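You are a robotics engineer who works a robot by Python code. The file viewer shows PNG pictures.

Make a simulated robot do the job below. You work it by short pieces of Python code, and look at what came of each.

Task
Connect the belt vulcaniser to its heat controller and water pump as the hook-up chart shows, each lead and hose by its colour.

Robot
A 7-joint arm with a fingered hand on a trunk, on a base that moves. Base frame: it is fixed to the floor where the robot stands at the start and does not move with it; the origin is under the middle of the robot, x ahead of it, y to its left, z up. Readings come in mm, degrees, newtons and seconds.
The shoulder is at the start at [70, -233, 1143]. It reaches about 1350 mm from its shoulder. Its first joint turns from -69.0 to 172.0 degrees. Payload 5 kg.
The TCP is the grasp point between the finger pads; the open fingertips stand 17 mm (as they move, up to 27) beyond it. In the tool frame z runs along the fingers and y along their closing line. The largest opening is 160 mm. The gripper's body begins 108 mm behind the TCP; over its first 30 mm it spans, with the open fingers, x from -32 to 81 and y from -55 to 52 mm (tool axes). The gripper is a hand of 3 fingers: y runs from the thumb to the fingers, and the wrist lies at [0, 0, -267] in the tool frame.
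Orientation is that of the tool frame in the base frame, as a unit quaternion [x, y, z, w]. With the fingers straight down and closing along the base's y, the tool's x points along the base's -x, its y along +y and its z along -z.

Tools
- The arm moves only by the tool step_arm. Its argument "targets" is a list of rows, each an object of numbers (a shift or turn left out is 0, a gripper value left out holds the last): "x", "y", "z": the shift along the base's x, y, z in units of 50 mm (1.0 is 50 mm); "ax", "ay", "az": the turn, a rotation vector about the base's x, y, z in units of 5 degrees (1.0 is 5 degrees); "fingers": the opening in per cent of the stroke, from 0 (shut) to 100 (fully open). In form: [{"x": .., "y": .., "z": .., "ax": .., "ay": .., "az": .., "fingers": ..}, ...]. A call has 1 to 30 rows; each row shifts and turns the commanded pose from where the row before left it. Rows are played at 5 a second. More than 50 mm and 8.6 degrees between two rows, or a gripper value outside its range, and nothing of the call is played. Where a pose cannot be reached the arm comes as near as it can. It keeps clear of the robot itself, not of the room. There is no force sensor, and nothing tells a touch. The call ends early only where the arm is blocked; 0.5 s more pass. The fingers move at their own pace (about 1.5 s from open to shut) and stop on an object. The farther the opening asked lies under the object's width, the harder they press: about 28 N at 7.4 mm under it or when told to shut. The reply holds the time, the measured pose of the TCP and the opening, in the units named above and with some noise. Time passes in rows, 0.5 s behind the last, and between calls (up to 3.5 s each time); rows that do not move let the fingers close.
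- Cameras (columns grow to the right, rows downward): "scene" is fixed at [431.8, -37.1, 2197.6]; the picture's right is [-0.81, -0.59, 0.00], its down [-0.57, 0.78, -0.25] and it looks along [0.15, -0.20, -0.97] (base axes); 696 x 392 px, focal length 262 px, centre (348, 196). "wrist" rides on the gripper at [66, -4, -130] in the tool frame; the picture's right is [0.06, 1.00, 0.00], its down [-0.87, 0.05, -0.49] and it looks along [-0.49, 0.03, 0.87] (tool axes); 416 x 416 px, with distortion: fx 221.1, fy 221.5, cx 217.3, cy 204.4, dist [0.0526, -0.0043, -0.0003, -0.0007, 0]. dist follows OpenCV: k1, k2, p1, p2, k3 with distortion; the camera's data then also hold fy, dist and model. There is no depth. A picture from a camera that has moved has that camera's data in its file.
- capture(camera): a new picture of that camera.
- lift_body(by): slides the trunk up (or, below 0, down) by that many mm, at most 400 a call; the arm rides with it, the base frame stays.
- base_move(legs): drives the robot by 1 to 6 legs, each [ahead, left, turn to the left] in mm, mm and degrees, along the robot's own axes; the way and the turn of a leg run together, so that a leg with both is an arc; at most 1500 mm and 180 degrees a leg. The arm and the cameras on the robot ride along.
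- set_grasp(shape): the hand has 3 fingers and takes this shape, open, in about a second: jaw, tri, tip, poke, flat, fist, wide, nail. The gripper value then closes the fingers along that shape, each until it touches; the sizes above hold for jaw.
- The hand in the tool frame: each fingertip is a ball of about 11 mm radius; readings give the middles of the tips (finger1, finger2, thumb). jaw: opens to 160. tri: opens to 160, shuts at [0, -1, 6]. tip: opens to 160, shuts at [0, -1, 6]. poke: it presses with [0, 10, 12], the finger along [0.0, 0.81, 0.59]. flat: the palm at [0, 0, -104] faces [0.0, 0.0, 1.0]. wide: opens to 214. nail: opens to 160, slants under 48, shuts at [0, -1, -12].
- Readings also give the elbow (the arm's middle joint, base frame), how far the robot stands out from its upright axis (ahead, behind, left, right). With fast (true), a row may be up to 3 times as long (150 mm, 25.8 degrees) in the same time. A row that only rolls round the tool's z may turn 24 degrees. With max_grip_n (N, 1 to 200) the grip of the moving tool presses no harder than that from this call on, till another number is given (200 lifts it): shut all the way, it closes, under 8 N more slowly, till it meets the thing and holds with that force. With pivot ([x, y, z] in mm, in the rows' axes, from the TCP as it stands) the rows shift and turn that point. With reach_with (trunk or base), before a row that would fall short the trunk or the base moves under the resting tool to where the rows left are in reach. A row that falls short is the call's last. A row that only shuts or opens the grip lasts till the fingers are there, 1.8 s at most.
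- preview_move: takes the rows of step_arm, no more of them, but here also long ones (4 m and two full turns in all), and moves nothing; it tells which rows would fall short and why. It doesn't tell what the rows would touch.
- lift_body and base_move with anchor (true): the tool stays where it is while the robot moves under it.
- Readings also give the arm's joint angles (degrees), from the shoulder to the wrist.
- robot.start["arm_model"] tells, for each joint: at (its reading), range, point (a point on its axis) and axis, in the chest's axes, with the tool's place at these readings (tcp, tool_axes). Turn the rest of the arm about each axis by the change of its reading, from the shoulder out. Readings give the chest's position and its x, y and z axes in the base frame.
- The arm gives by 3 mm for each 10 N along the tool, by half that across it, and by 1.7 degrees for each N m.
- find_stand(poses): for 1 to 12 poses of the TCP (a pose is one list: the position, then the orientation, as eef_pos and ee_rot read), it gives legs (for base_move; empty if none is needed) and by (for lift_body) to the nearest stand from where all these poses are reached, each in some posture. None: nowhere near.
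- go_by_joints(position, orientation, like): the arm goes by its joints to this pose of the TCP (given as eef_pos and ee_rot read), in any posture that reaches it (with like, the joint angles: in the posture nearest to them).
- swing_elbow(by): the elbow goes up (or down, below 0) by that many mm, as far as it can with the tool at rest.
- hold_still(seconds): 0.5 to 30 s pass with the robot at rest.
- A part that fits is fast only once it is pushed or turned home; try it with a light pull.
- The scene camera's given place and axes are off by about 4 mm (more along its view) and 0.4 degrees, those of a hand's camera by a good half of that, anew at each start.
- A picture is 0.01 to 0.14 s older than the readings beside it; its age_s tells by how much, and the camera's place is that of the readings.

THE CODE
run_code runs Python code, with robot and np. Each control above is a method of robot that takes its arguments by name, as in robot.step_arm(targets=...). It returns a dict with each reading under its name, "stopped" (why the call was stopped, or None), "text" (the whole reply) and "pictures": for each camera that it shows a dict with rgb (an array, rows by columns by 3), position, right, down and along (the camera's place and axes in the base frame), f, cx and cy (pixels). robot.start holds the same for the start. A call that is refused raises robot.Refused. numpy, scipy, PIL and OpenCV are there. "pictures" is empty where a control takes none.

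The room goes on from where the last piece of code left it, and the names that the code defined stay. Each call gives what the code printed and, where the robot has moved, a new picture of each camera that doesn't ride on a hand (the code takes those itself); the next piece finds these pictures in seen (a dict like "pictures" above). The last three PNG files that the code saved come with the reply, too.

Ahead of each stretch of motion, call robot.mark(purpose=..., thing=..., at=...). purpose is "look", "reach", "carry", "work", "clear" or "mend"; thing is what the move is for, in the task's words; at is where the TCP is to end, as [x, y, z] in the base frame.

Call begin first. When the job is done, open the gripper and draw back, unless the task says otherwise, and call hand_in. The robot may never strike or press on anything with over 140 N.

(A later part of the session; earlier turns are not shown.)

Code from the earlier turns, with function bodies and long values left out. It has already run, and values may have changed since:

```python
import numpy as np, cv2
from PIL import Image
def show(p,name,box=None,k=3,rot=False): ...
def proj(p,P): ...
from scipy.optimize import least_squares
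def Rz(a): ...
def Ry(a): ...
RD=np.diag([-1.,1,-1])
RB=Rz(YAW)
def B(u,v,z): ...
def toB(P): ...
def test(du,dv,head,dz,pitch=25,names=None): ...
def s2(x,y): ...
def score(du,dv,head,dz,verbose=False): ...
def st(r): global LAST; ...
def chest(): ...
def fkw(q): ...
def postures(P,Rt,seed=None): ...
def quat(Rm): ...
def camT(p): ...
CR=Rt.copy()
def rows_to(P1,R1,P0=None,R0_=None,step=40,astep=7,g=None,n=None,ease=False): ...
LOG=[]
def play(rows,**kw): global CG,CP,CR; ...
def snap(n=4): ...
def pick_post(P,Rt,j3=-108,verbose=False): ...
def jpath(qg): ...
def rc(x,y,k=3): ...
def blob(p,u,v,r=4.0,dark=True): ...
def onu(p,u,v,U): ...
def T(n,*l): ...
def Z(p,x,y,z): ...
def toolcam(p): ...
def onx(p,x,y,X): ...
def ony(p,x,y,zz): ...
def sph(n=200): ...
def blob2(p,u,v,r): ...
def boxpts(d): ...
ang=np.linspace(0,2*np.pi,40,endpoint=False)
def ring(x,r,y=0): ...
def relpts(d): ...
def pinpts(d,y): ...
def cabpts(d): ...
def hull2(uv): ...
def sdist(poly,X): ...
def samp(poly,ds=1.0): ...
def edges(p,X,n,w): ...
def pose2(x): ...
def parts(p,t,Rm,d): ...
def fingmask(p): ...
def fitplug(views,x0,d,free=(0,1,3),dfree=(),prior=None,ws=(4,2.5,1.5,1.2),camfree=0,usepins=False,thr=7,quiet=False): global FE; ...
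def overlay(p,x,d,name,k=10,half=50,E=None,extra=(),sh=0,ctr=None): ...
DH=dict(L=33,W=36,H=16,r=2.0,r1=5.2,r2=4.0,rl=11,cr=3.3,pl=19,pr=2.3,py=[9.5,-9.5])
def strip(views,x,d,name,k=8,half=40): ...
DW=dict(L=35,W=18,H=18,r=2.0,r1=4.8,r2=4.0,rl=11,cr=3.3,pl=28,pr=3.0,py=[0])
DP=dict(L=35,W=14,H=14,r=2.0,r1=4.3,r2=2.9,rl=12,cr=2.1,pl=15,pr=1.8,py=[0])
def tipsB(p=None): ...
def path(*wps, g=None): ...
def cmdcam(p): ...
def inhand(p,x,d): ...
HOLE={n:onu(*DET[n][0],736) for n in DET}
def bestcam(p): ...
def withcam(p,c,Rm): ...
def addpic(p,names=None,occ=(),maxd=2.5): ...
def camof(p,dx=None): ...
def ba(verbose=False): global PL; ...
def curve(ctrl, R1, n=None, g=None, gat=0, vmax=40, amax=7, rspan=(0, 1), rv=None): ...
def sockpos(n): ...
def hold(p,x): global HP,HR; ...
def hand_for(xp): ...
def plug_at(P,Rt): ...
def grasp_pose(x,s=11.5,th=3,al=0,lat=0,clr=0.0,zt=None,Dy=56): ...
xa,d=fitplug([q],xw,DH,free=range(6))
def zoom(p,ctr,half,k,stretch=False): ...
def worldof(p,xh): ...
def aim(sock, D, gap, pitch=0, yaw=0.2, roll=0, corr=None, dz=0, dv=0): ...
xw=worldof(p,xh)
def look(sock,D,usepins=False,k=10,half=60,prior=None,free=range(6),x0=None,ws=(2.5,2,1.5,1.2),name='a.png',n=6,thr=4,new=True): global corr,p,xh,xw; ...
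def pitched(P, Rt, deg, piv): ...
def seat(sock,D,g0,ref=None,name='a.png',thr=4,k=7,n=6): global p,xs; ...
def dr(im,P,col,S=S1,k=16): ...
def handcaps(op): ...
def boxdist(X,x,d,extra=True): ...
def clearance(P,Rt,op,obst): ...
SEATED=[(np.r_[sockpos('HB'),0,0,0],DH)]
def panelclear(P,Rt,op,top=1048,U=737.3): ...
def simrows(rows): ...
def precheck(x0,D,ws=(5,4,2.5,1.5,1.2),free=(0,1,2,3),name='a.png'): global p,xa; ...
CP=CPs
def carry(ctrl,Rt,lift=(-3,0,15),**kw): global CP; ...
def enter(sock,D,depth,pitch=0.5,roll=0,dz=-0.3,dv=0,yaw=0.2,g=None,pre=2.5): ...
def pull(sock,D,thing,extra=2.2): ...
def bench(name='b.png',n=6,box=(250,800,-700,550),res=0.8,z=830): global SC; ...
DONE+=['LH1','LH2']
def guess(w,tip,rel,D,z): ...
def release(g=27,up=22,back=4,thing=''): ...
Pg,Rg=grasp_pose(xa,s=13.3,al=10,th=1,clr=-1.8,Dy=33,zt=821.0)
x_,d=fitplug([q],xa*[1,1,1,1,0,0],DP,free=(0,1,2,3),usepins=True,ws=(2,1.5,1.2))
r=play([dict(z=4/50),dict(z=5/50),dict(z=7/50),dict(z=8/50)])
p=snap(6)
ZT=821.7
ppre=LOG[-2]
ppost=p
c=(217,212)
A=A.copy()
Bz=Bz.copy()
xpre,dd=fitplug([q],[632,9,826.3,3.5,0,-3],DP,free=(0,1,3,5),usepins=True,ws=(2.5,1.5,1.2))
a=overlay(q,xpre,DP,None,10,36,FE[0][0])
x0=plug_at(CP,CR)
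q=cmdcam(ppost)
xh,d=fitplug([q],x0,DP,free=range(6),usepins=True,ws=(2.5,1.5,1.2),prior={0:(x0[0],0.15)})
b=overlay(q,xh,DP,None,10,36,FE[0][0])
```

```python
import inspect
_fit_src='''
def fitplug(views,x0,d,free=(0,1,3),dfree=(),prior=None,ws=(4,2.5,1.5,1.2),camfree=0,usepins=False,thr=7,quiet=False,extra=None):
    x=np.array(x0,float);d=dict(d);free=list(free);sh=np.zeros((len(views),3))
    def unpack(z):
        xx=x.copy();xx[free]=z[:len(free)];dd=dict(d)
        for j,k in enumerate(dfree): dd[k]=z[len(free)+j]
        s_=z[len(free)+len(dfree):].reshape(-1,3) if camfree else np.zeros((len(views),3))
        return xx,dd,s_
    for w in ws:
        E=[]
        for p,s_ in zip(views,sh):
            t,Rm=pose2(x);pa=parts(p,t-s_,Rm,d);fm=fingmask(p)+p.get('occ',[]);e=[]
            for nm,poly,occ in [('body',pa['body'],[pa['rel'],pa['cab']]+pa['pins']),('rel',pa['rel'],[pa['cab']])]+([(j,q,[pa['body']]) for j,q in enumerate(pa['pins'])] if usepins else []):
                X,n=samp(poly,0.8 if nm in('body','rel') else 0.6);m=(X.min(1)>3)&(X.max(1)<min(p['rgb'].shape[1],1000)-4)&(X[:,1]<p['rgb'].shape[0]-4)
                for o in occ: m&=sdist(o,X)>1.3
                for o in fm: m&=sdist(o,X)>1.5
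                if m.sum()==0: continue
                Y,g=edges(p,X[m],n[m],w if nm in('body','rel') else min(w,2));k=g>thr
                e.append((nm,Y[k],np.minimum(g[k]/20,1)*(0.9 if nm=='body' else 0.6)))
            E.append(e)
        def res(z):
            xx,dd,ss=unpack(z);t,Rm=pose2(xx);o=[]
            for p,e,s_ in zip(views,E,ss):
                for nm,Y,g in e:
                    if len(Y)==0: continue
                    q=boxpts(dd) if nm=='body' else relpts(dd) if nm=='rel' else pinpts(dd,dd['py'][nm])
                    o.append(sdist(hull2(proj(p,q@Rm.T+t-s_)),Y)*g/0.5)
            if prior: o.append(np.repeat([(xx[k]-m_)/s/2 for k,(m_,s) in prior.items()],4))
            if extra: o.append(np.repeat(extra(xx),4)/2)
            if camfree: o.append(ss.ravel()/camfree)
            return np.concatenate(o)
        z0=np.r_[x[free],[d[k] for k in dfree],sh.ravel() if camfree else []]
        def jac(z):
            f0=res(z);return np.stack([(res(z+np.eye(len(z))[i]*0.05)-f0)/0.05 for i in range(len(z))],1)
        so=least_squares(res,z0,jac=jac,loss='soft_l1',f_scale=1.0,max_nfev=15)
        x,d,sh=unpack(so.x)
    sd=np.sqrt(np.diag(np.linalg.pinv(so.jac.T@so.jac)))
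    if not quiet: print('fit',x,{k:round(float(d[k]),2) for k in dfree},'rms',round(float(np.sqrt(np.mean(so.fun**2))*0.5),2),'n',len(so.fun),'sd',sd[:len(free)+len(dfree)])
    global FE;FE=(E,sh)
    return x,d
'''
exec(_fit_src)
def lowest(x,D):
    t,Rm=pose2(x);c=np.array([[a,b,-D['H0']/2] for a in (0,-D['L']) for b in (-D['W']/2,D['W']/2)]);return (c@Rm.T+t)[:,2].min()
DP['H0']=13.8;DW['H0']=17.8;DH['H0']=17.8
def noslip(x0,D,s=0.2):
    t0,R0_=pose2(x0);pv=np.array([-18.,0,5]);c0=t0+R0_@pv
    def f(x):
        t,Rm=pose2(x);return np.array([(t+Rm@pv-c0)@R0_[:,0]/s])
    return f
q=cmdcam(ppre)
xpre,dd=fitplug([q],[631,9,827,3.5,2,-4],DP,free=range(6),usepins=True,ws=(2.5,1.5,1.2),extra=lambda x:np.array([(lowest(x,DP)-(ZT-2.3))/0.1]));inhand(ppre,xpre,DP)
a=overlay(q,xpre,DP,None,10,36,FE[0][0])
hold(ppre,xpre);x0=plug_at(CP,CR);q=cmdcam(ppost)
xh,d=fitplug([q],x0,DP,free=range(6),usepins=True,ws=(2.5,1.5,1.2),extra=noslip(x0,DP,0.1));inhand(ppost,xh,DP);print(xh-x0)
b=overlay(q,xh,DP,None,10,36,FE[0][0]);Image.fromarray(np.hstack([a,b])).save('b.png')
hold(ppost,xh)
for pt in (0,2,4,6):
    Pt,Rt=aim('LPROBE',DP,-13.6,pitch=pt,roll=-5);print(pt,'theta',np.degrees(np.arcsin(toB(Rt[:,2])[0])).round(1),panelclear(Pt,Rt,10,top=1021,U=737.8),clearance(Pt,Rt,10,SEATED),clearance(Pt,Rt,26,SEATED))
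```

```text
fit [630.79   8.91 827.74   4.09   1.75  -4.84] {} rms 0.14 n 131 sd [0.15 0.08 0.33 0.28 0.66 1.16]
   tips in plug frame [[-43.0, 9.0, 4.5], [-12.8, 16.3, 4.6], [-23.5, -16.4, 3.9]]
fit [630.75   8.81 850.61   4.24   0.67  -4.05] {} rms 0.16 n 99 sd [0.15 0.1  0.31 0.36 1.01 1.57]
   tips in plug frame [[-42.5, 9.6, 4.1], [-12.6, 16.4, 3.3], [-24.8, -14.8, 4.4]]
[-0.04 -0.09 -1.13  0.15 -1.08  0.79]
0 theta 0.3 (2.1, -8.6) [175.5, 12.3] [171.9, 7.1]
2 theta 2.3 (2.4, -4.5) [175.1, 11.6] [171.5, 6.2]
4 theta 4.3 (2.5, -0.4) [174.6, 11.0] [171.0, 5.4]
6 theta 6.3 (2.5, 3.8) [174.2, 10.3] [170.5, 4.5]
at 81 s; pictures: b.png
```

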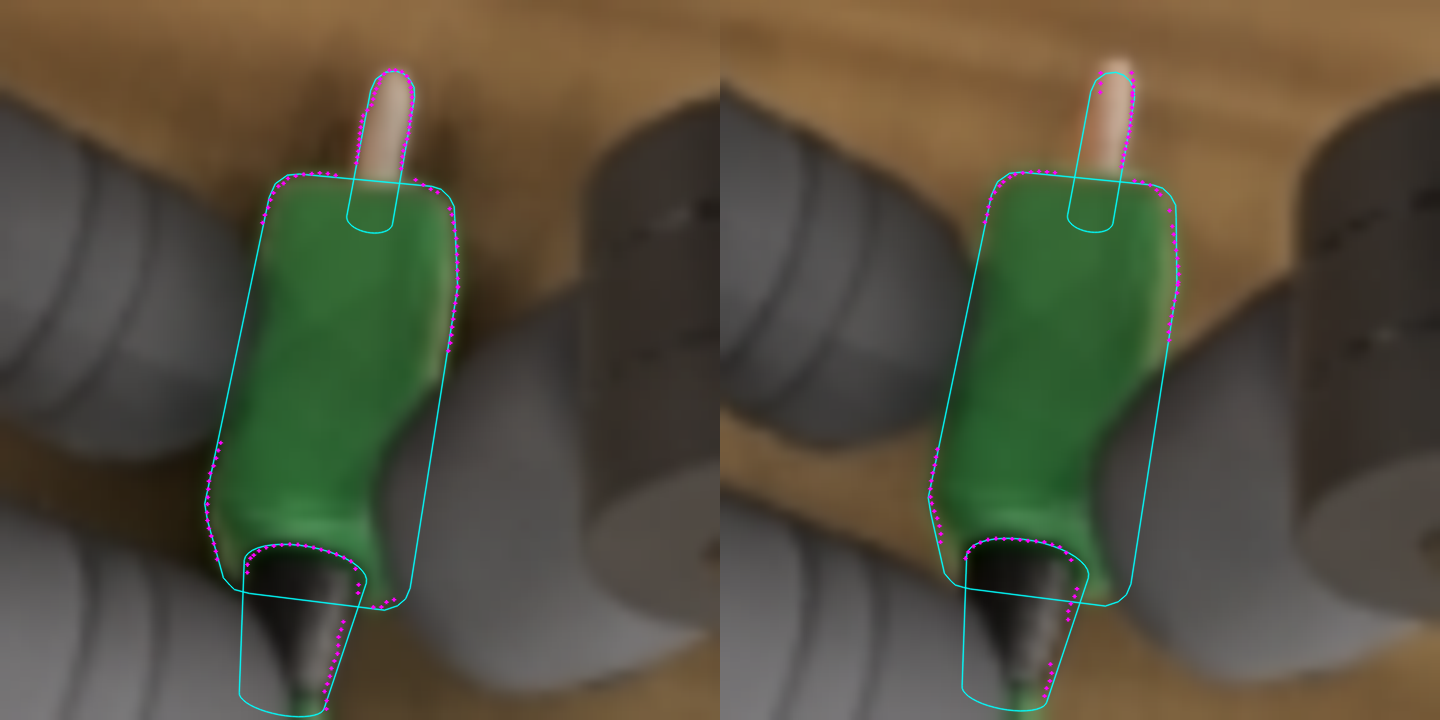

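```python
hold(ppre,xpre+[0,0,0,0.1,0.3,0])
Pt,Rt=aim('LPROBE',DP,7,pitch=3,roll=-4.8)
r=play(curve([CP+B(0,-8,35),Pt+B(-45,0,6),Pt],Rt,vmax=18));print(r['fingertips'])
def look(sock,D,usepins=True,k=10,half=45,prior=None,free=range(6),x0=None,ws=(2.5,2,1.5,1.2),name='a.png',n=6,thr=4,new=True,slip=0.15):
    global p,xh,xw,corr
    if new: p=snap(n)
    q=cmdcam(p);xp=plug_at(p['cp'],p['cr'])
    xh,d=fitplug([q],xp if x0 is None else x0,D,free=free,ws=ws,usepins=usepins,prior=prior,thr=thr,extra=noslip(xp,D,slip) if slip else None);inhand(p,xh,D)
    t,Rm=pose2(xh);t0,R0_=pose2(xp);pv=np.array([D['pl'],0,0])
    print('   moved in hand',xh-xp,'tip',toB(t+Rm@pv-t0-R0_@pv))
    E=FE[0][0];pa=parts(q,t,Rm,D)
    addpic(p,[n_ for n_ in HOLE if n_ not in DONE],occ=[pa['body'],pa['rel'],pa['cab']]+pa['pins'])
    if p['obs']: ba()
    print('   holes seen',list(p['obs']),p['dx'])
    w=camof(p);xw=worldof(p,xh);tw,Rw=pose2(xw);corr=(xw-xh)*np.array([1,1,1,0,0,0])
    S=sockpos(sock);tip=toB(tw+Rw@pv)
    print('   world plug',xw,'tip-sock',tip-S,'face-sock',xw[:3]-S)
    ex=[proj(w,B(*(S+[0,y,0]))+np.stack([0*ang,np.cos(ang),np.sin(ang)],-1)@RB.T*(D['pr']+0.6)) for y in D['py']]
    c=proj(q,t+Rm@np.array([-3,0,0]))[0]
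    a=overlay(q,xh,D,None,k,half,E,extra=ex,ctr=c);b=zoom(p,c,half,k)
    Image.fromarray(np.hstack([a,b])).save(name)
look('LPROBE',DP,k=9,half=44)
```

```text
t 87.3 stopped None B [690.59 -51.2  897.1 ] w 5.8 q [79.3, 44.9, -106.0, 88.3, -65.3, -8.8, 47.4] elbB [ 440. -354. 1437.]
   err B [ 0.09 -0.17  0.33] rot [-0.24  0.11  0.1 ] chest [-80.6, 182.0, 1524.4]
[[15.5, 10.2, 6.2], [-15.4, 14.0, 7.9], [0.0, -15.6, 4.6]]
   cam in tool(meas) [  68.59   -3.06 -129.29]  (cmd) [  68.2    -2.86 -129.78]
fit [717.32 -52.25 888.1   -0.64   2.86  -5.3 ] {} rms 0.15 n 97 sd [0.2  0.12 0.36 0.39 1.11 1.57]
   tips in plug frame [[-43.1, 8.8, 4.9], [-12.9, 16.4, 3.4], [-24.6, -15.0, 4.0]]
   moved in hand [ 0.03 -0.34 -0.55 -0.84 -0.14 -0.5 ] tip [ 0.03 -0.54 -0.58]
plane [737.75  -4.2 ] chi 0.31
   holes seen ['UPROBE', 'LPROBE'] [-0.11  0.11 -0.41  0.    0.04  0.01]
   world plug [716.34 -51.97 887.45  -0.49   2.74  -5.5 ] tip-sock [-8.04 -0.2  -1.35] face-sock [-21.63  -0.08  -2.  ]
at 88 s; pictures: scene, a.png
```

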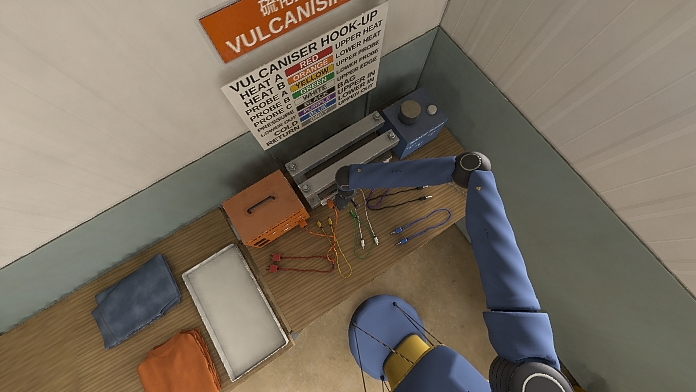

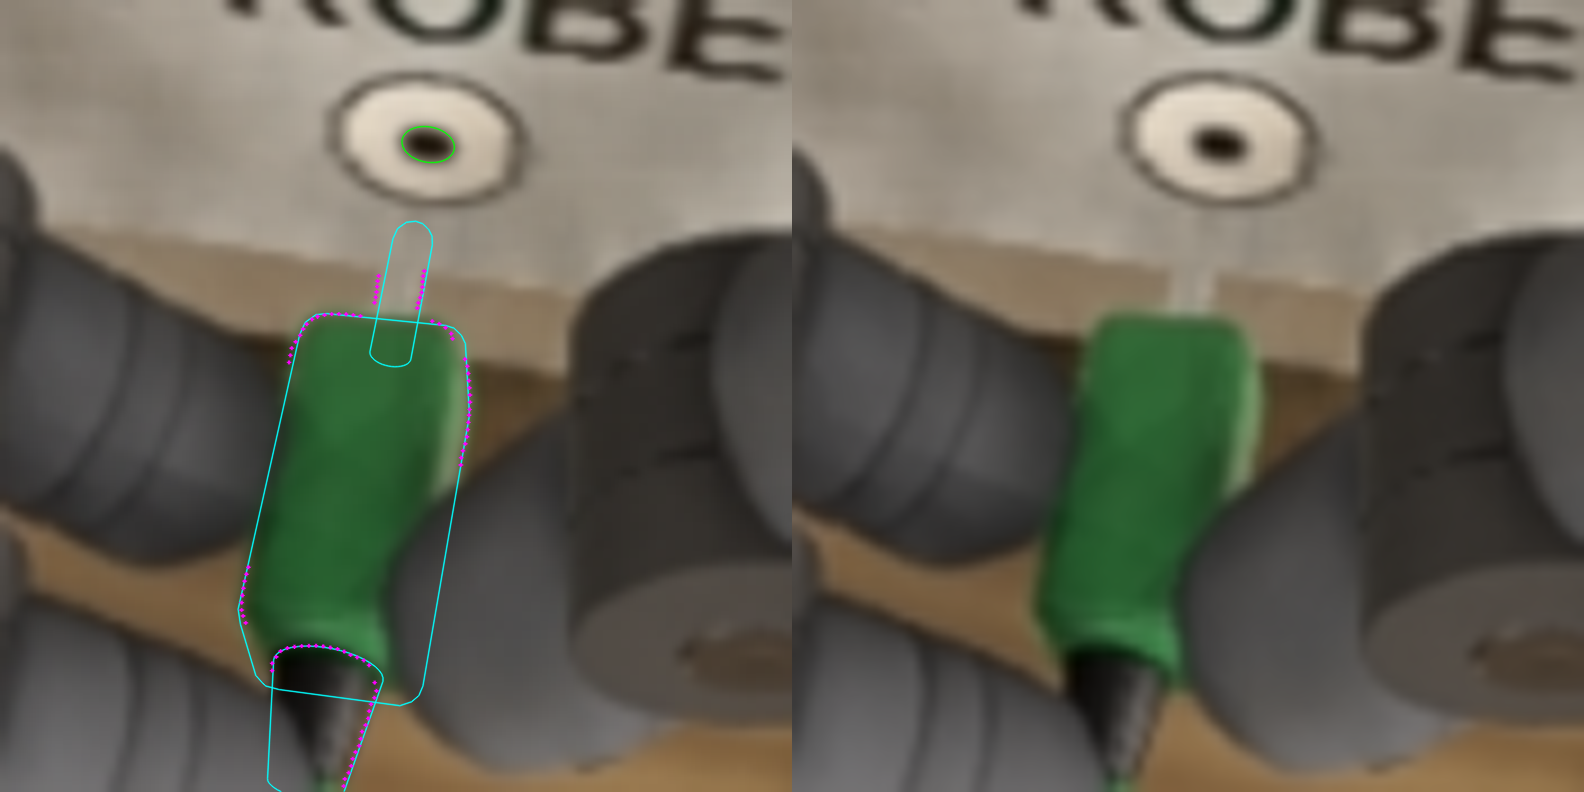

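```python
robot.mark(purpose='work',thing='green lead, plug into LOWER PROBE',at=(CP+B(21,0,1)).tolist())
enter('LPROBE',DP,5.5,pitch=2.9,roll=-5.3,dz=-0.3,dv=-0.15,yaw=0)
def inlook(sock,D,**kw):
    look(sock,D,usepins=False,slip=0.6,**kw)
inlook('LPROBE',DP,k=9,half=44)
```

```text
t 89.6 stopped None B [700.56 -51.27 897.1 ] w 5.6 q [79.5, 44.2, -105.9, 86.2, -65.4, -7.8, 45.7] elbB [ 444. -350. 1436.]
   err B [-3.47  0.13 -0.67] rot [-0.19  0.4  -0.08] chest [-81.1, 183.0, 1524.7]
[[15.5, 10.2, 6.2], [-15.4, 14.0, 7.9], [0.0, -15.6, 4.6]]
   cam in tool(meas) [  65.75   -3.43 -130.2 ]  (cmd) [  68.25   -2.48 -130.14]
fit [731.51 -51.83 888.37   0.18   7.37  -5.5 ] {} rms 0.17 n 81 sd [0.7  0.17 0.84 0.45 1.87 1.99]
   tips in plug frame [[-43.1, 8.0, 9.0], [-13.2, 15.8, 5.2], [-24.7, -15.7, 6.6]]
   moved in hand [ 0.65  0.48 -0.75  0.18  4.47 -0.2 ] tip [0.55 0.52 0.31]
plane [737.67  -3.84] chi 0.3
   holes seen ['UPROBE'] [ 0.04 -0.23  0.14 -0.02 -0.02 -0.02]
   world plug [728.73 -51.82 887.71   0.09   7.01  -5.68] tip-sock [ 4.36  0.02 -0.09] face-sock [-9.13 -0.   -1.75]
at 90 s; pictures: scene, a.png
```

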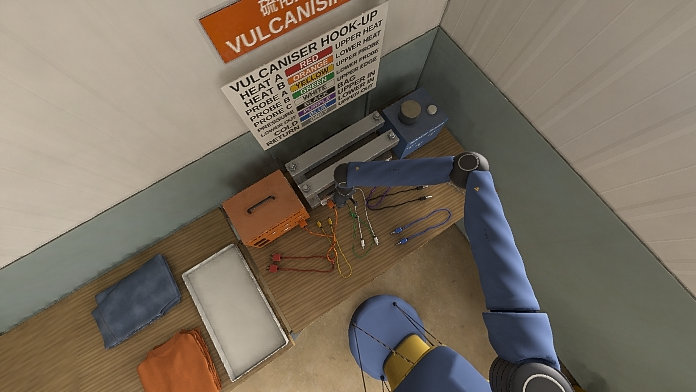

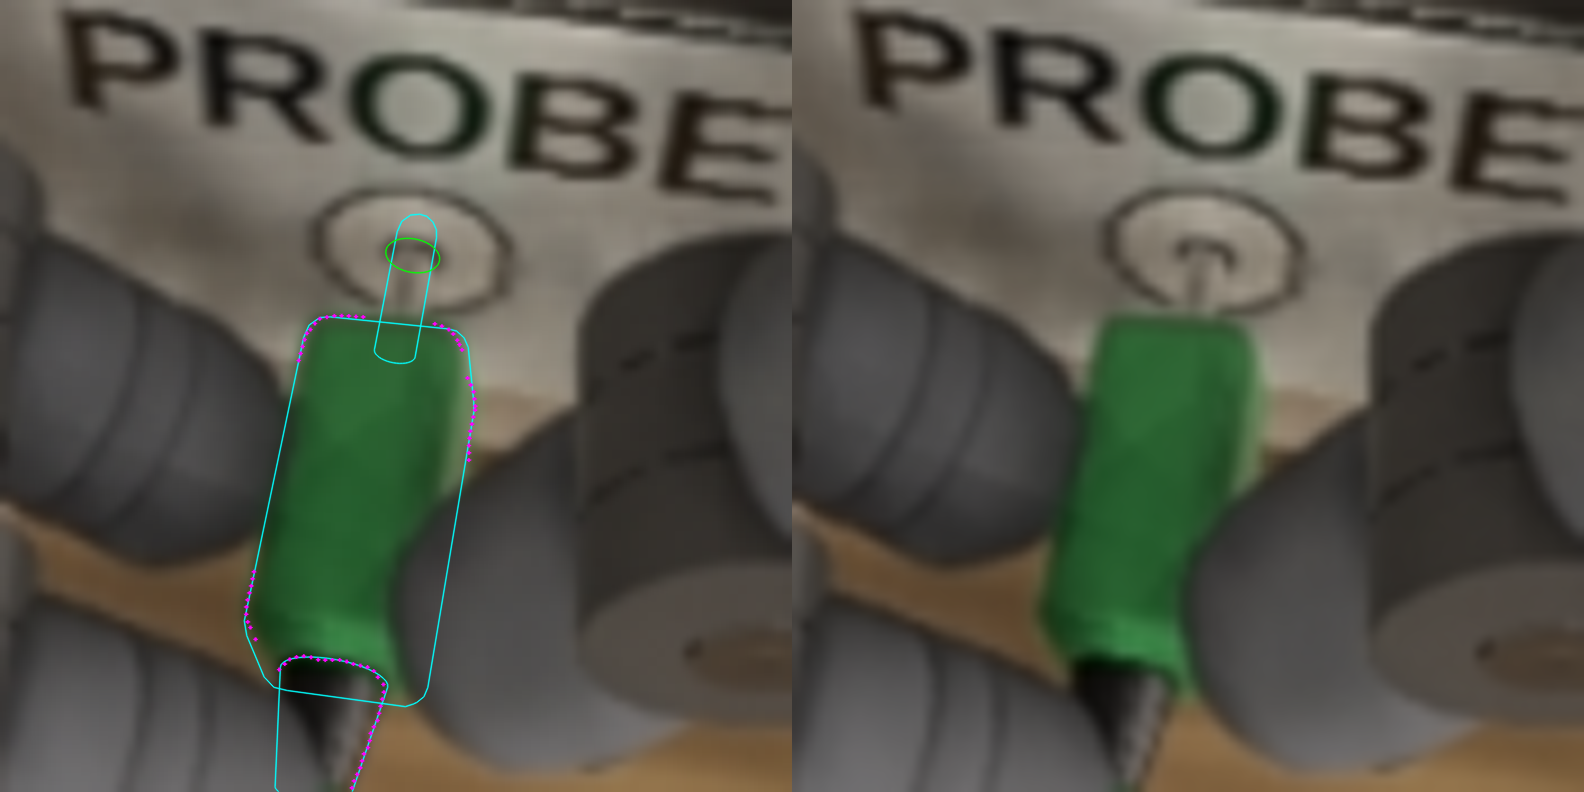

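```python
P1=CP+B(1.5,0,1.2);P2=P1+B(10.5,0,0.3)
r=play(path((P1,CR,1),(P2,CR,5))+[{}],max_grip_n=14);print(r['fingertips'])
seat('LPROBE',DP,1,k=8)
```

```text
t 91.3 stopped None B [710.32 -50.77 900.6 ] w 5.0 q [79.5, 43.5, -105.7, 84.4, -65.7, -6.7, 44.5] elbB [ 446. -341. 1438.]
   err B [-5.71  0.62  1.33] rot [-0.02  0.67 -0.07] chest [-83.7, 183.1, 1525.0]
[[14.2, 9.0, 5.8], [-15.2, 15.1, 7.0], [-0.3, -15.7, 4.8]]
   cam in tool(meas) [  66.24   -4.69 -128.51]  (cmd) [  70.27   -3.44 -130.8 ]
plane [737.72  -4.11] chi 0.31
   holes ['UPROBE'] face gap (1 dof) -0.63
fit [738.43 -51.87 889.54  -0.02   0.17   0.  ] {} rms 0.21 n 80 sd [0.43 0.21 0.39 0.58 1.8 ]
   face-sock [ 0.57 -0.06  0.07] [-0.02  0.17  0.  ]
   tips in plug [[-43.1, 8.3, 5.0], [-14.6, 17.9, 4.4], [-25.8, -14.5, 6.4]]
at 91 s; pictures: scene, a.png
```

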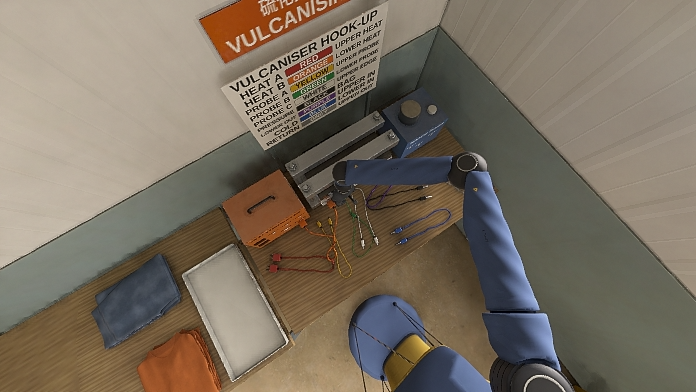

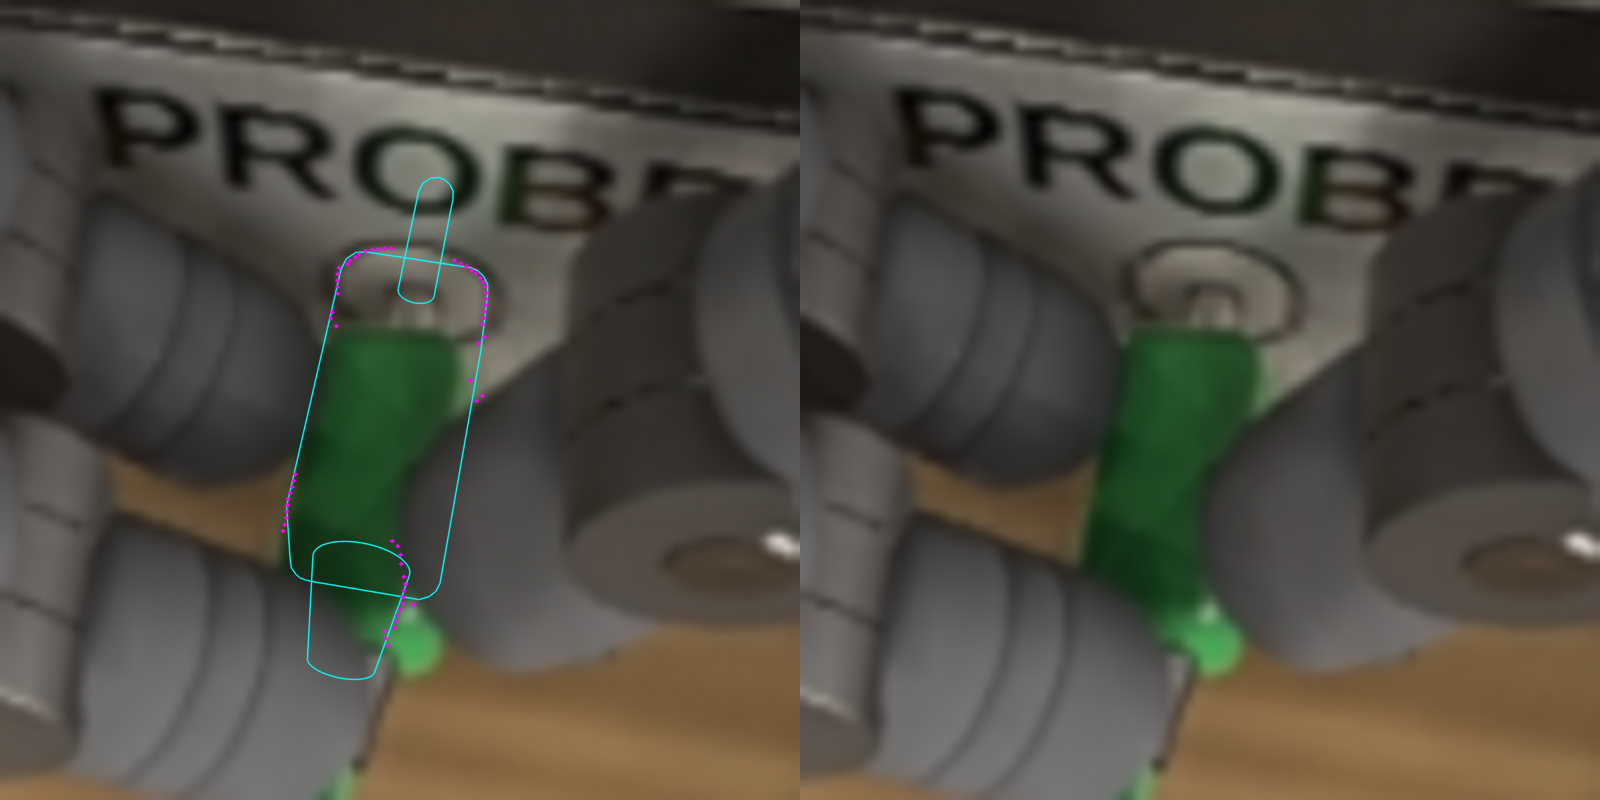

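```python
w=camof(p);S=sockpos('LPROBE')
def onaxis(D,S):
    # the pin passes through the hole's mouth
    def f(x):
        t,Rm=pose2(x);t=toB(t);a=toB(Rm[:,0]);m=t+a*(S[0]-t[0])/a[0];return (m-S)[1:]/0.3
    return f
for pt in (0,6,12):
    x,d=fitplug([w],[S[0]-8.5,S[1],S[2]-8.5*np.radians(pt),0,pt,-5],DP,free=range(6),ws=(2.5,2,1.5),thr=4,extra=onaxis(DP,S));print(x[:3]-S)
t,Rm=pose2(x);tp=np.array(p['r']['fingertips'])@p['R'].T+p['pos'];print(((tp-t)@Rm).round(1).tolist())
c=proj(w,t+Rm@[-10,0,0])[0]
q=dict(p);q['f32']=255*(p['f32']/255)**0.6
Image.fromarray(np.hstack([overlay(w,x,DP,None,10,38,FE[0][0],ctr=c),zoom(q,c,38,10)])).save('a.png');show(p,'w1.png',rot=True,k=2.5)
```

```text
fit [732.45 -51.59 888.18   0.61  13.35 -10.47] {} rms 0.18 n 68 sd [0.33 0.19 0.31 0.53 2.65 2.33]
[-5.49  0.17 -1.34]
fit [732.45 -51.6  888.17   0.59  13.41 -10.48] {} rms 0.19 n 69 sd [0.33 0.19 0.31 0.53 2.64 2.33]
[-5.48  0.16 -1.35]
fit [732.47 -51.59 887.82   0.38  17.18 -10.26] {} rms 0.15 n 56 sd [0.33 0.2  0.37 0.59 3.47 2.48]
[-5.46  0.17 -1.7 ]
[[-33.5, 5.1, 18.5], [-6.4, 15.9, 11.3], [-16.7, -16.8, 10.8]]
at 91 s; pictures: a.png, w1.png
```

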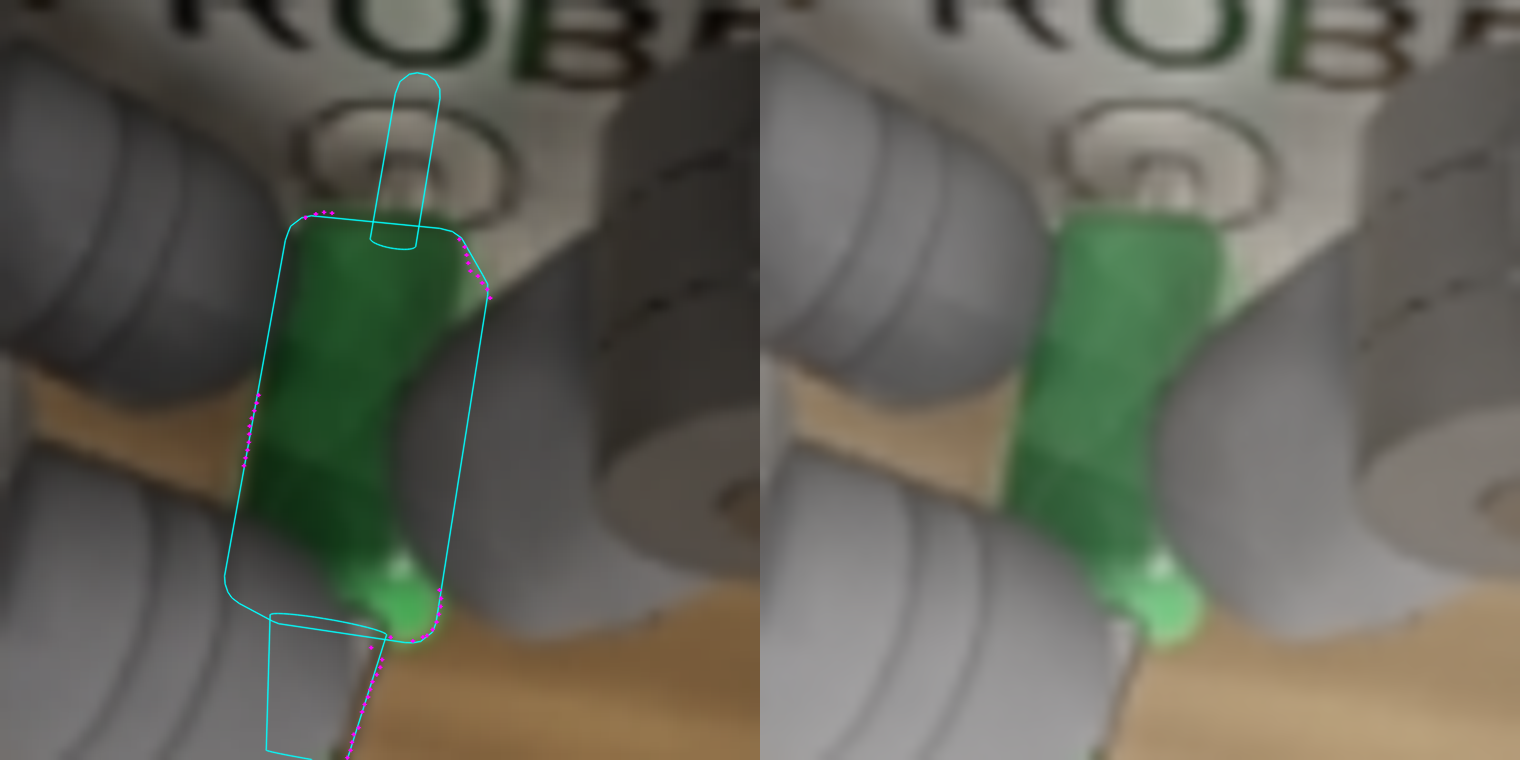

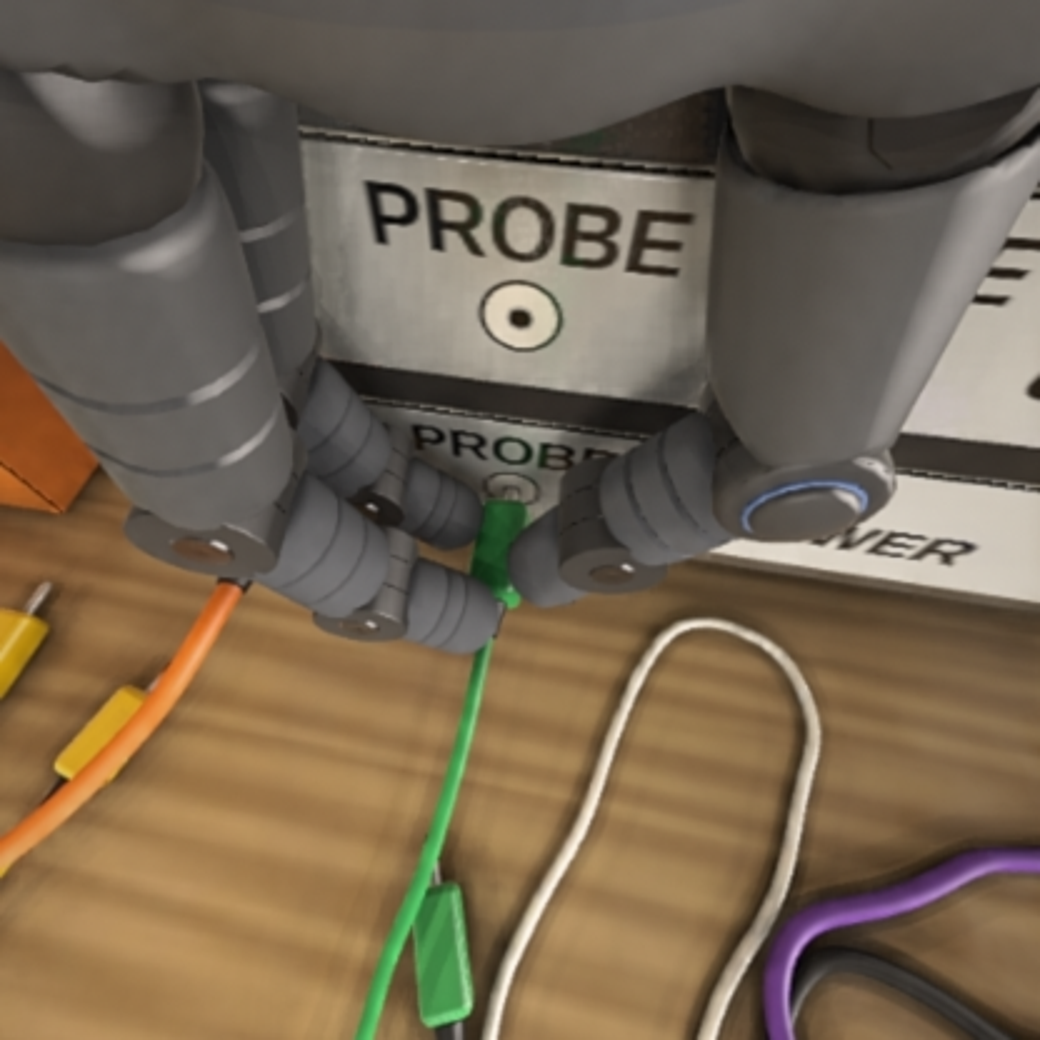

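```python
robot.mark(purpose='mend',thing='green lead, plug half in LOWER PROBE that slid in the fingers',at=(CP+B(-14,0,-5)).tolist())
P1=CP+B(-4.5,0,1.5);P2=P1+B(-0.5,0,3.5)
r=play(path((P1,CR,2),(P2,CR,2))+[dict(fingers=13),{}]);print(r['fingertips'])
p=snap(6);addpic(p,['UPROBE']);ba();w=camof(p);S=sockpos('LPROBE')
for g_,pt in ((6,0),(6,10),(9,5)):
    x,d=fitplug([w],[S[0]-g_,S[1],S[2]-g_*np.radians(pt),0,pt,-5],DP,free=range(6),ws=(3,2,1.5),thr=4,extra=onaxis(DP,S));print(x[:3]-S)
t,Rm=pose2(x);tp=np.array(p['r']['fingertips'])@p['R'].T+p['pos'];print(((tp-t)@Rm).round(1).tolist())
c=proj(w,t+Rm@[-10,0,0])[0]
q=dict(p);q['f32']=255*(p['f32']/255)**0.6
Image.fromarray(np.hstack([overlay(w,x,DP,None,9,42,FE[0][0],ctr=c),zoom(q,c,42,9)])).save('a.png')
```

```text
t 93.2 stopped None B [711.98 -48.64 904.2 ] w 21.1 q [81.1, 43.9, -107.1, 85.9, -65.2, -6.7, 45.8] elbB [ 448. -343. 1445.]
   err B [ 0.95  2.75 -0.07] rot [ 0.    0.09 -0.07] chest [-81.1, 183.2, 1520.6]
[[15.2, 21.4, 5.9], [-14.9, 21.2, 6.7], [0.3, -23.2, 5.0]]
   cam in tool(meas) [  67.95   -4.53 -130.28]  (cmd) [  66.49   -1.85 -130.28]
plane [737.71  -4.05] chi 0.33
fit [731.76 -51.31 888.89  -0.42   3.65 -50.47] {} rms 0.23 n 170 sd [0.35 0.11 0.36 0.33 1.33 2.53]
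[-6.15  0.28 -0.73]
fit [732.03 -51.42 888.86  -0.58   4.62 -27.87] {} rms 0.23 n 174 sd [0.32 0.11 0.34 0.3  1.27 2.06]
[-5.88  0.17 -0.76]
fit [731.85 -51.47 888.93  -0.63   4.26 -27.26] {} rms 0.22 n 172 sd [0.33 0.11 0.34 0.29 1.29 2.03]
[-6.07  0.12 -0.69]
[[-36.8, 14.2, 20.3], [-7.0, 18.4, 20.2], [-16.2, -23.5, 0.9]]
at 93 s; pictures: scene, a.png
```

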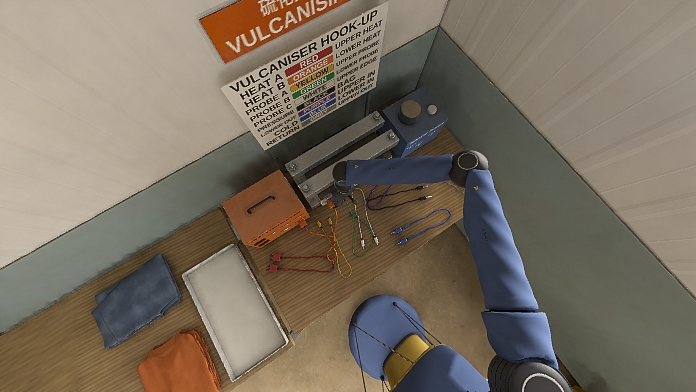

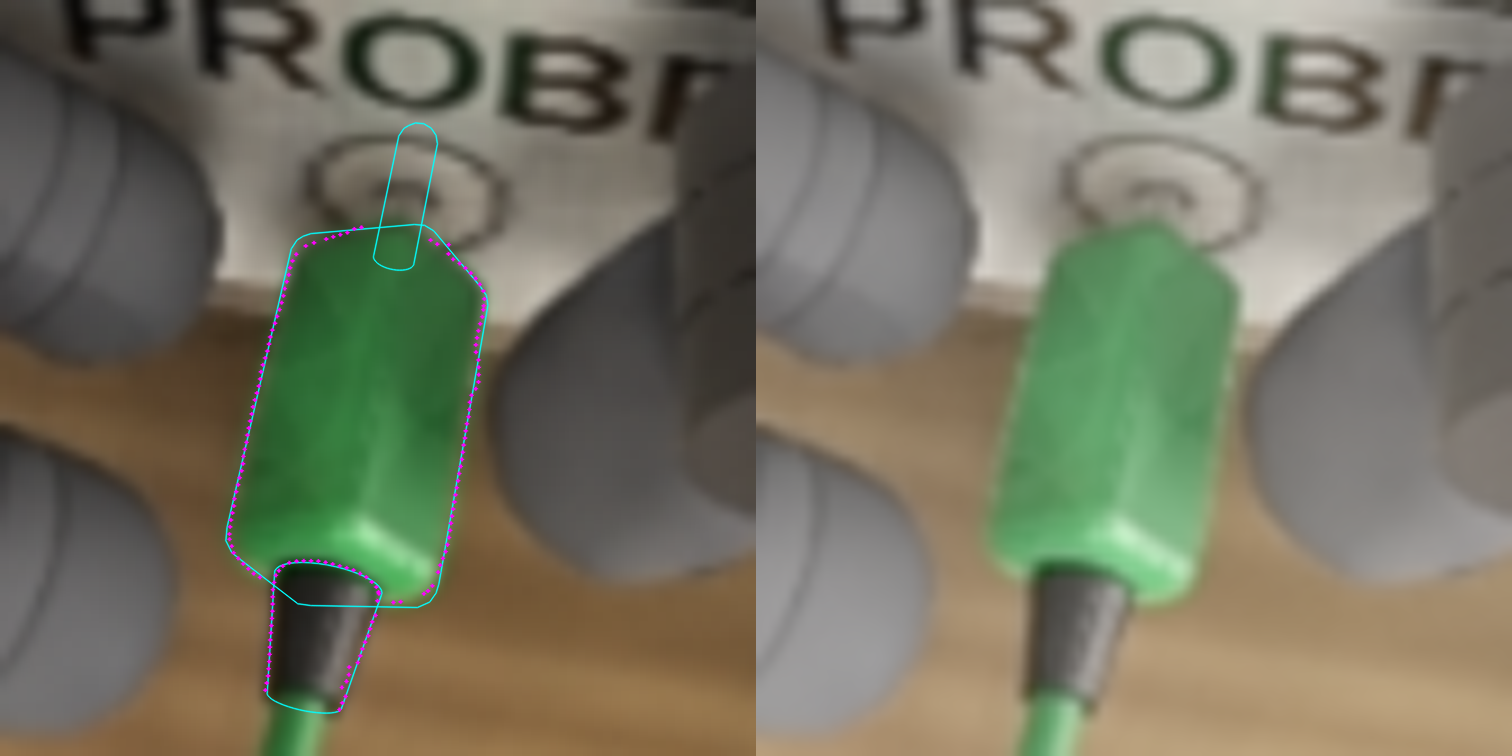

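```python
x,d=fitplug([w],[S[0]-6,S[1],S[2]-0.5,-0.5,4,-38],DP,free=range(6),ws=(2,1.5,1.2),thr=4,extra=onaxis(DP,S));print(x[:3]-S)
def grasp_air(x,s=13.5,th=6,al=10,dz=0,Dy=37):
    t,Rp=pose2([x[0],x[1],x[2],x[3],x[4],0]);_,R0_=pose2([0,0,0,x[3],0,0])
    Rt=R0_@Ry(-th)@Rz(al)@RD
    F2=np.array([-15.1,Dy/2-0.6,6.4]);Tm=np.array([0,-Dy/2-0.6,5.0]);mid=Rt@(F2+Tm+[0,1.2,0])/2
    f,l,n=Rp.T
    return t+f*(-s-f@(Rt@F2))+l*(-l@mid)+n*(dz-n@mid),Rt
Pg,Rg=grasp_air(x,dz=-0.3)
err=np.array(LAST['eef_pos'])-CP;Pg=Pg-B(0,1.2,0.3);print(toB(Pg-CP))
r=play(path((Pg,Rg,4))+[dict(fingers=0),{},{},{},{},{},{}],max_grip_n=24);print(r['fingertips'])
def inlook2(sock,D,x0,k=9,half=42,ws=(3,2,1.5)):
    global p,xs
    p=snap(6);S=sockpos(sock);t,Rm=pose2(x0);p['c0'],p['R0']=bestcam(p);p['dx']=np.zeros(6);pa=parts(camof(p),t,Rm,D)
    addpic(p,[n_ for n_ in HOLE if not n_.startswith(sock) and n_ not in DONE],occ=[pa['body'],pa['rel'],pa['cab']])
    if p['obs']: ba()
    w=camof(p);S=sockpos(sock)
    xs,d=fitplug([w],x0,D,free=range(6),ws=ws,thr=4,extra=onaxis(D,S));print('   holes',list(p['obs']),'face-sock',xs[:3]-S)
    t,Rm=pose2(xs*[1,1,1,1,1,0]);tp=np.array(p['r']['fingertips'])@p['R'].T+p['pos'];print('   tips',((tp-t)@Rm).round(1).tolist())
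    c=proj(w,t+Rm@[-10,0,0])[0];q=dict(p);q['f32']=255*(p['f32']/255)**0.6
    Image.fromarray(np.hstack([overlay(w,xs,D,None,k,half,FE[0][0],ctr=c),zoom(q,c,half,k)])).save('a.png')
inlook2('LPROBE',DP,x)
```

```text
fit [731.7  -51.49 889.07  -0.56   3.84 -26.8 ] {} rms 0.19 n 165 sd [0.33 0.11 0.32 0.3  1.27 1.95]
[-6.21  0.1  -0.55]
[ -5.12  -2.36 -12.1 ]
t 96.6 stopped None B [705.95 -52.21 891.6 ] w 8.6 q [80.2, 45.5, -107.8, 89.4, -61.6, -11.9, 44.3] elbB [ 436. -361. 1441.]
   err B [ 0.04  1.54 -0.57] rot [ 0.04 -0.06 -0.12] chest [-81.1, 183.1, 1520.5]
[[15.3, 9.3, 5.1], [-15.5, 13.0, 5.2], [0.2, -16.0, 4.3]]
   cam in tool(meas) [  66.67   -3.5  -131.01]  (cmd) [  66.6    -1.87 -130.37]
plane [737.67  -3.9 ] chi 0.33
fit [736.78 -50.92 889.01  -4.48  35.13  21.37] {} rms 0.27 n 73 sd [0.21 0.19 0.22 0.96 2.39 2.33]
   holes ['UPROBE'] face-sock [-1.09  0.6  -0.69]
   tips [[-40.9, 1.7, 23.6], [-15.6, 12.7, 9.5], [-22.6, -19.3, 14.1]]
at 97 s; pictures: scene, a.png
```

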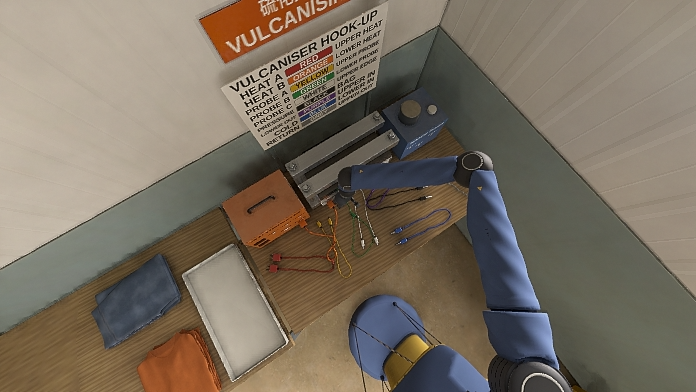

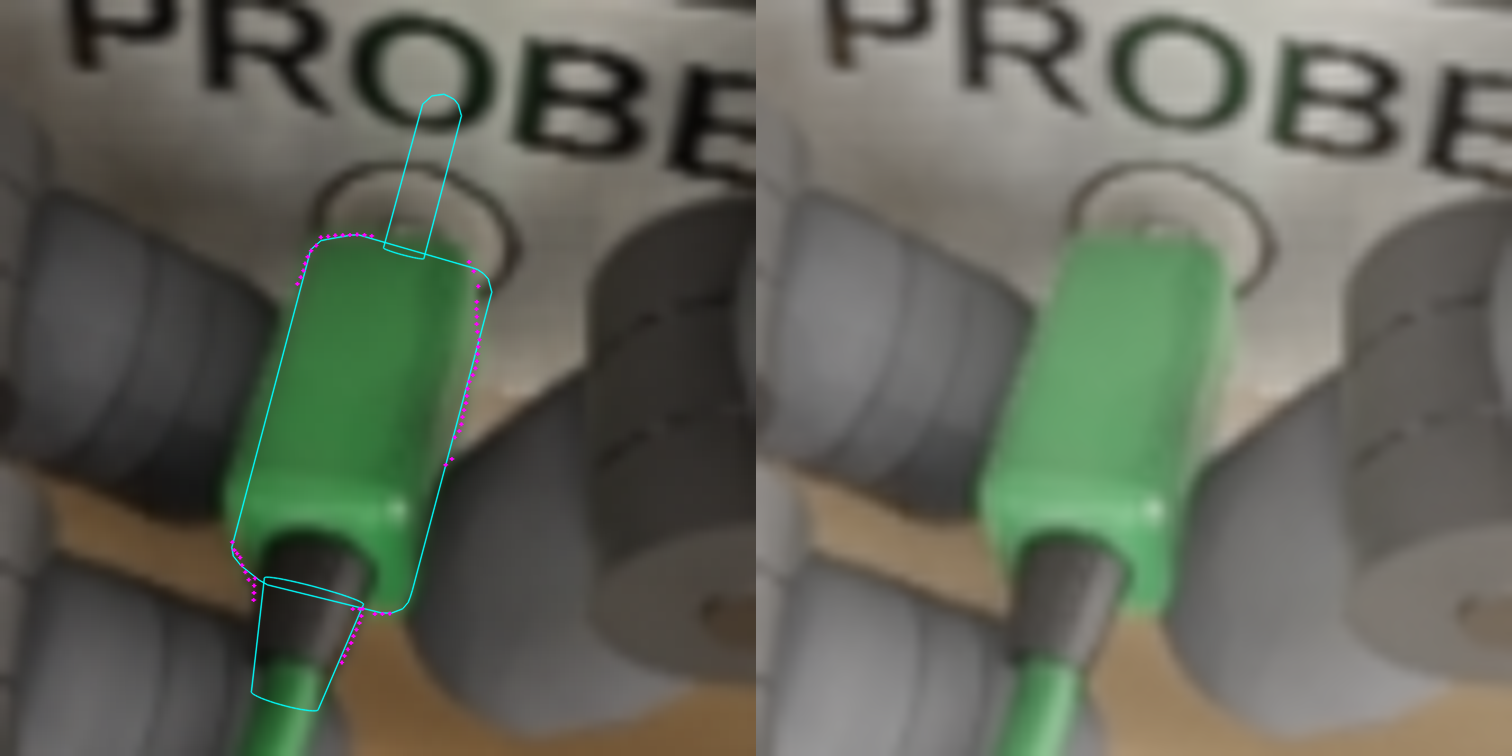

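```python
w=camof(p);S=sockpos('LPROBE')
for pt in (-5,0):
    xs,d=fitplug([w],[S[0]-6,S[1],S[2],-2,pt,-8],DP,free=range(6),ws=(2.5,2,1.5),thr=4,extra=onaxis(DP,S));print(xs[:3]-S)
t,Rm=pose2(xs*[1,1,1,1,1,0]);tp=np.array(p['r']['fingertips'])@p['R'].T+p['pos'];print('   tips',((tp-t)@Rm).round(1).tolist())
overlay(w,xs,DP,'a.png',9,42,FE[0][0])
```

```text
fit [732.03 -51.45 890.02   0.1   -4.99  -9.32] {} rms 0.2 n 103 sd [0.5  0.13 0.38 0.36 0.95 2.12]
[-5.84  0.06  0.32]
fit [732.16 -51.39 889.96   0.17  -4.78 -10.57] {} rms 0.19 n 105 sd [0.48 0.14 0.37 0.36 0.93 2.05]
[-5.71  0.12  0.26]
   tips [[-41.6, 6.0, -8.7], [-12.3, 14.5, -3.2], [-23.2, -16.6, -4.3]]
at 97 s; pictures: a.png
```

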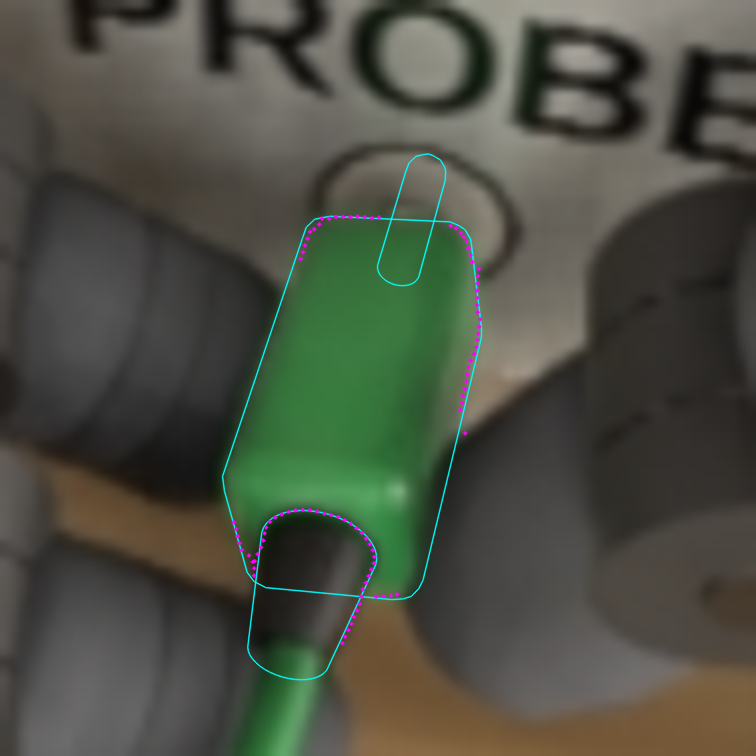

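```python
robot.mark(purpose='work',thing='green lead, plug into LOWER PROBE',at=(CP+B(6,0,-1)).tolist())
P1=CP+B(2,0,-1.2);P2=P1+B(9,0,0)
r=play(path((P1,CR,1),(P2,CR,5))+[{}]);print(r['fingertips'])
inlook2('LPROBE',DP,[S[0]-1,S[1],S[2],0,-2,-9],ws=(3,2.5,2,1.5))
```

```text
t 98.1 stopped None B [709.86 -54.05 892.1 ] w 8.5 q [80.0, 45.0, -107.7, 87.9, -61.7, -11.2, 43.4] elbB [ 440. -357. 1435.]
   err B [-7.05 -0.3   1.13] rot [-0.16  0.24 -0.02] chest [-83.6, 182.9, 1519.8]
[[15.3, 9.3, 5.1], [-14.4, 13.9, 5.6], [-0.4, -14.3, 3.1]]
   cam in tool(meas) [  66.39   -4.39 -128.19]  (cmd) [  72.65   -3.27 -130.37]
plane [737.74  -4.23] chi 0.34
fit [739.95 -51.07 890.19  -0.6   10.04   4.68] {} rms 0.3 n 77 sd [ 1.21  0.4   0.79  2.02 14.36  4.15]
   holes ['UPROBE'] face-sock [1.99 0.51 0.43]
   tips [[-46.3, 3.2, 3.3], [-18.0, 12.9, 0.6], [-26.6, -17.3, 3.9]]
at 98 s; pictures: scene, a.png
```

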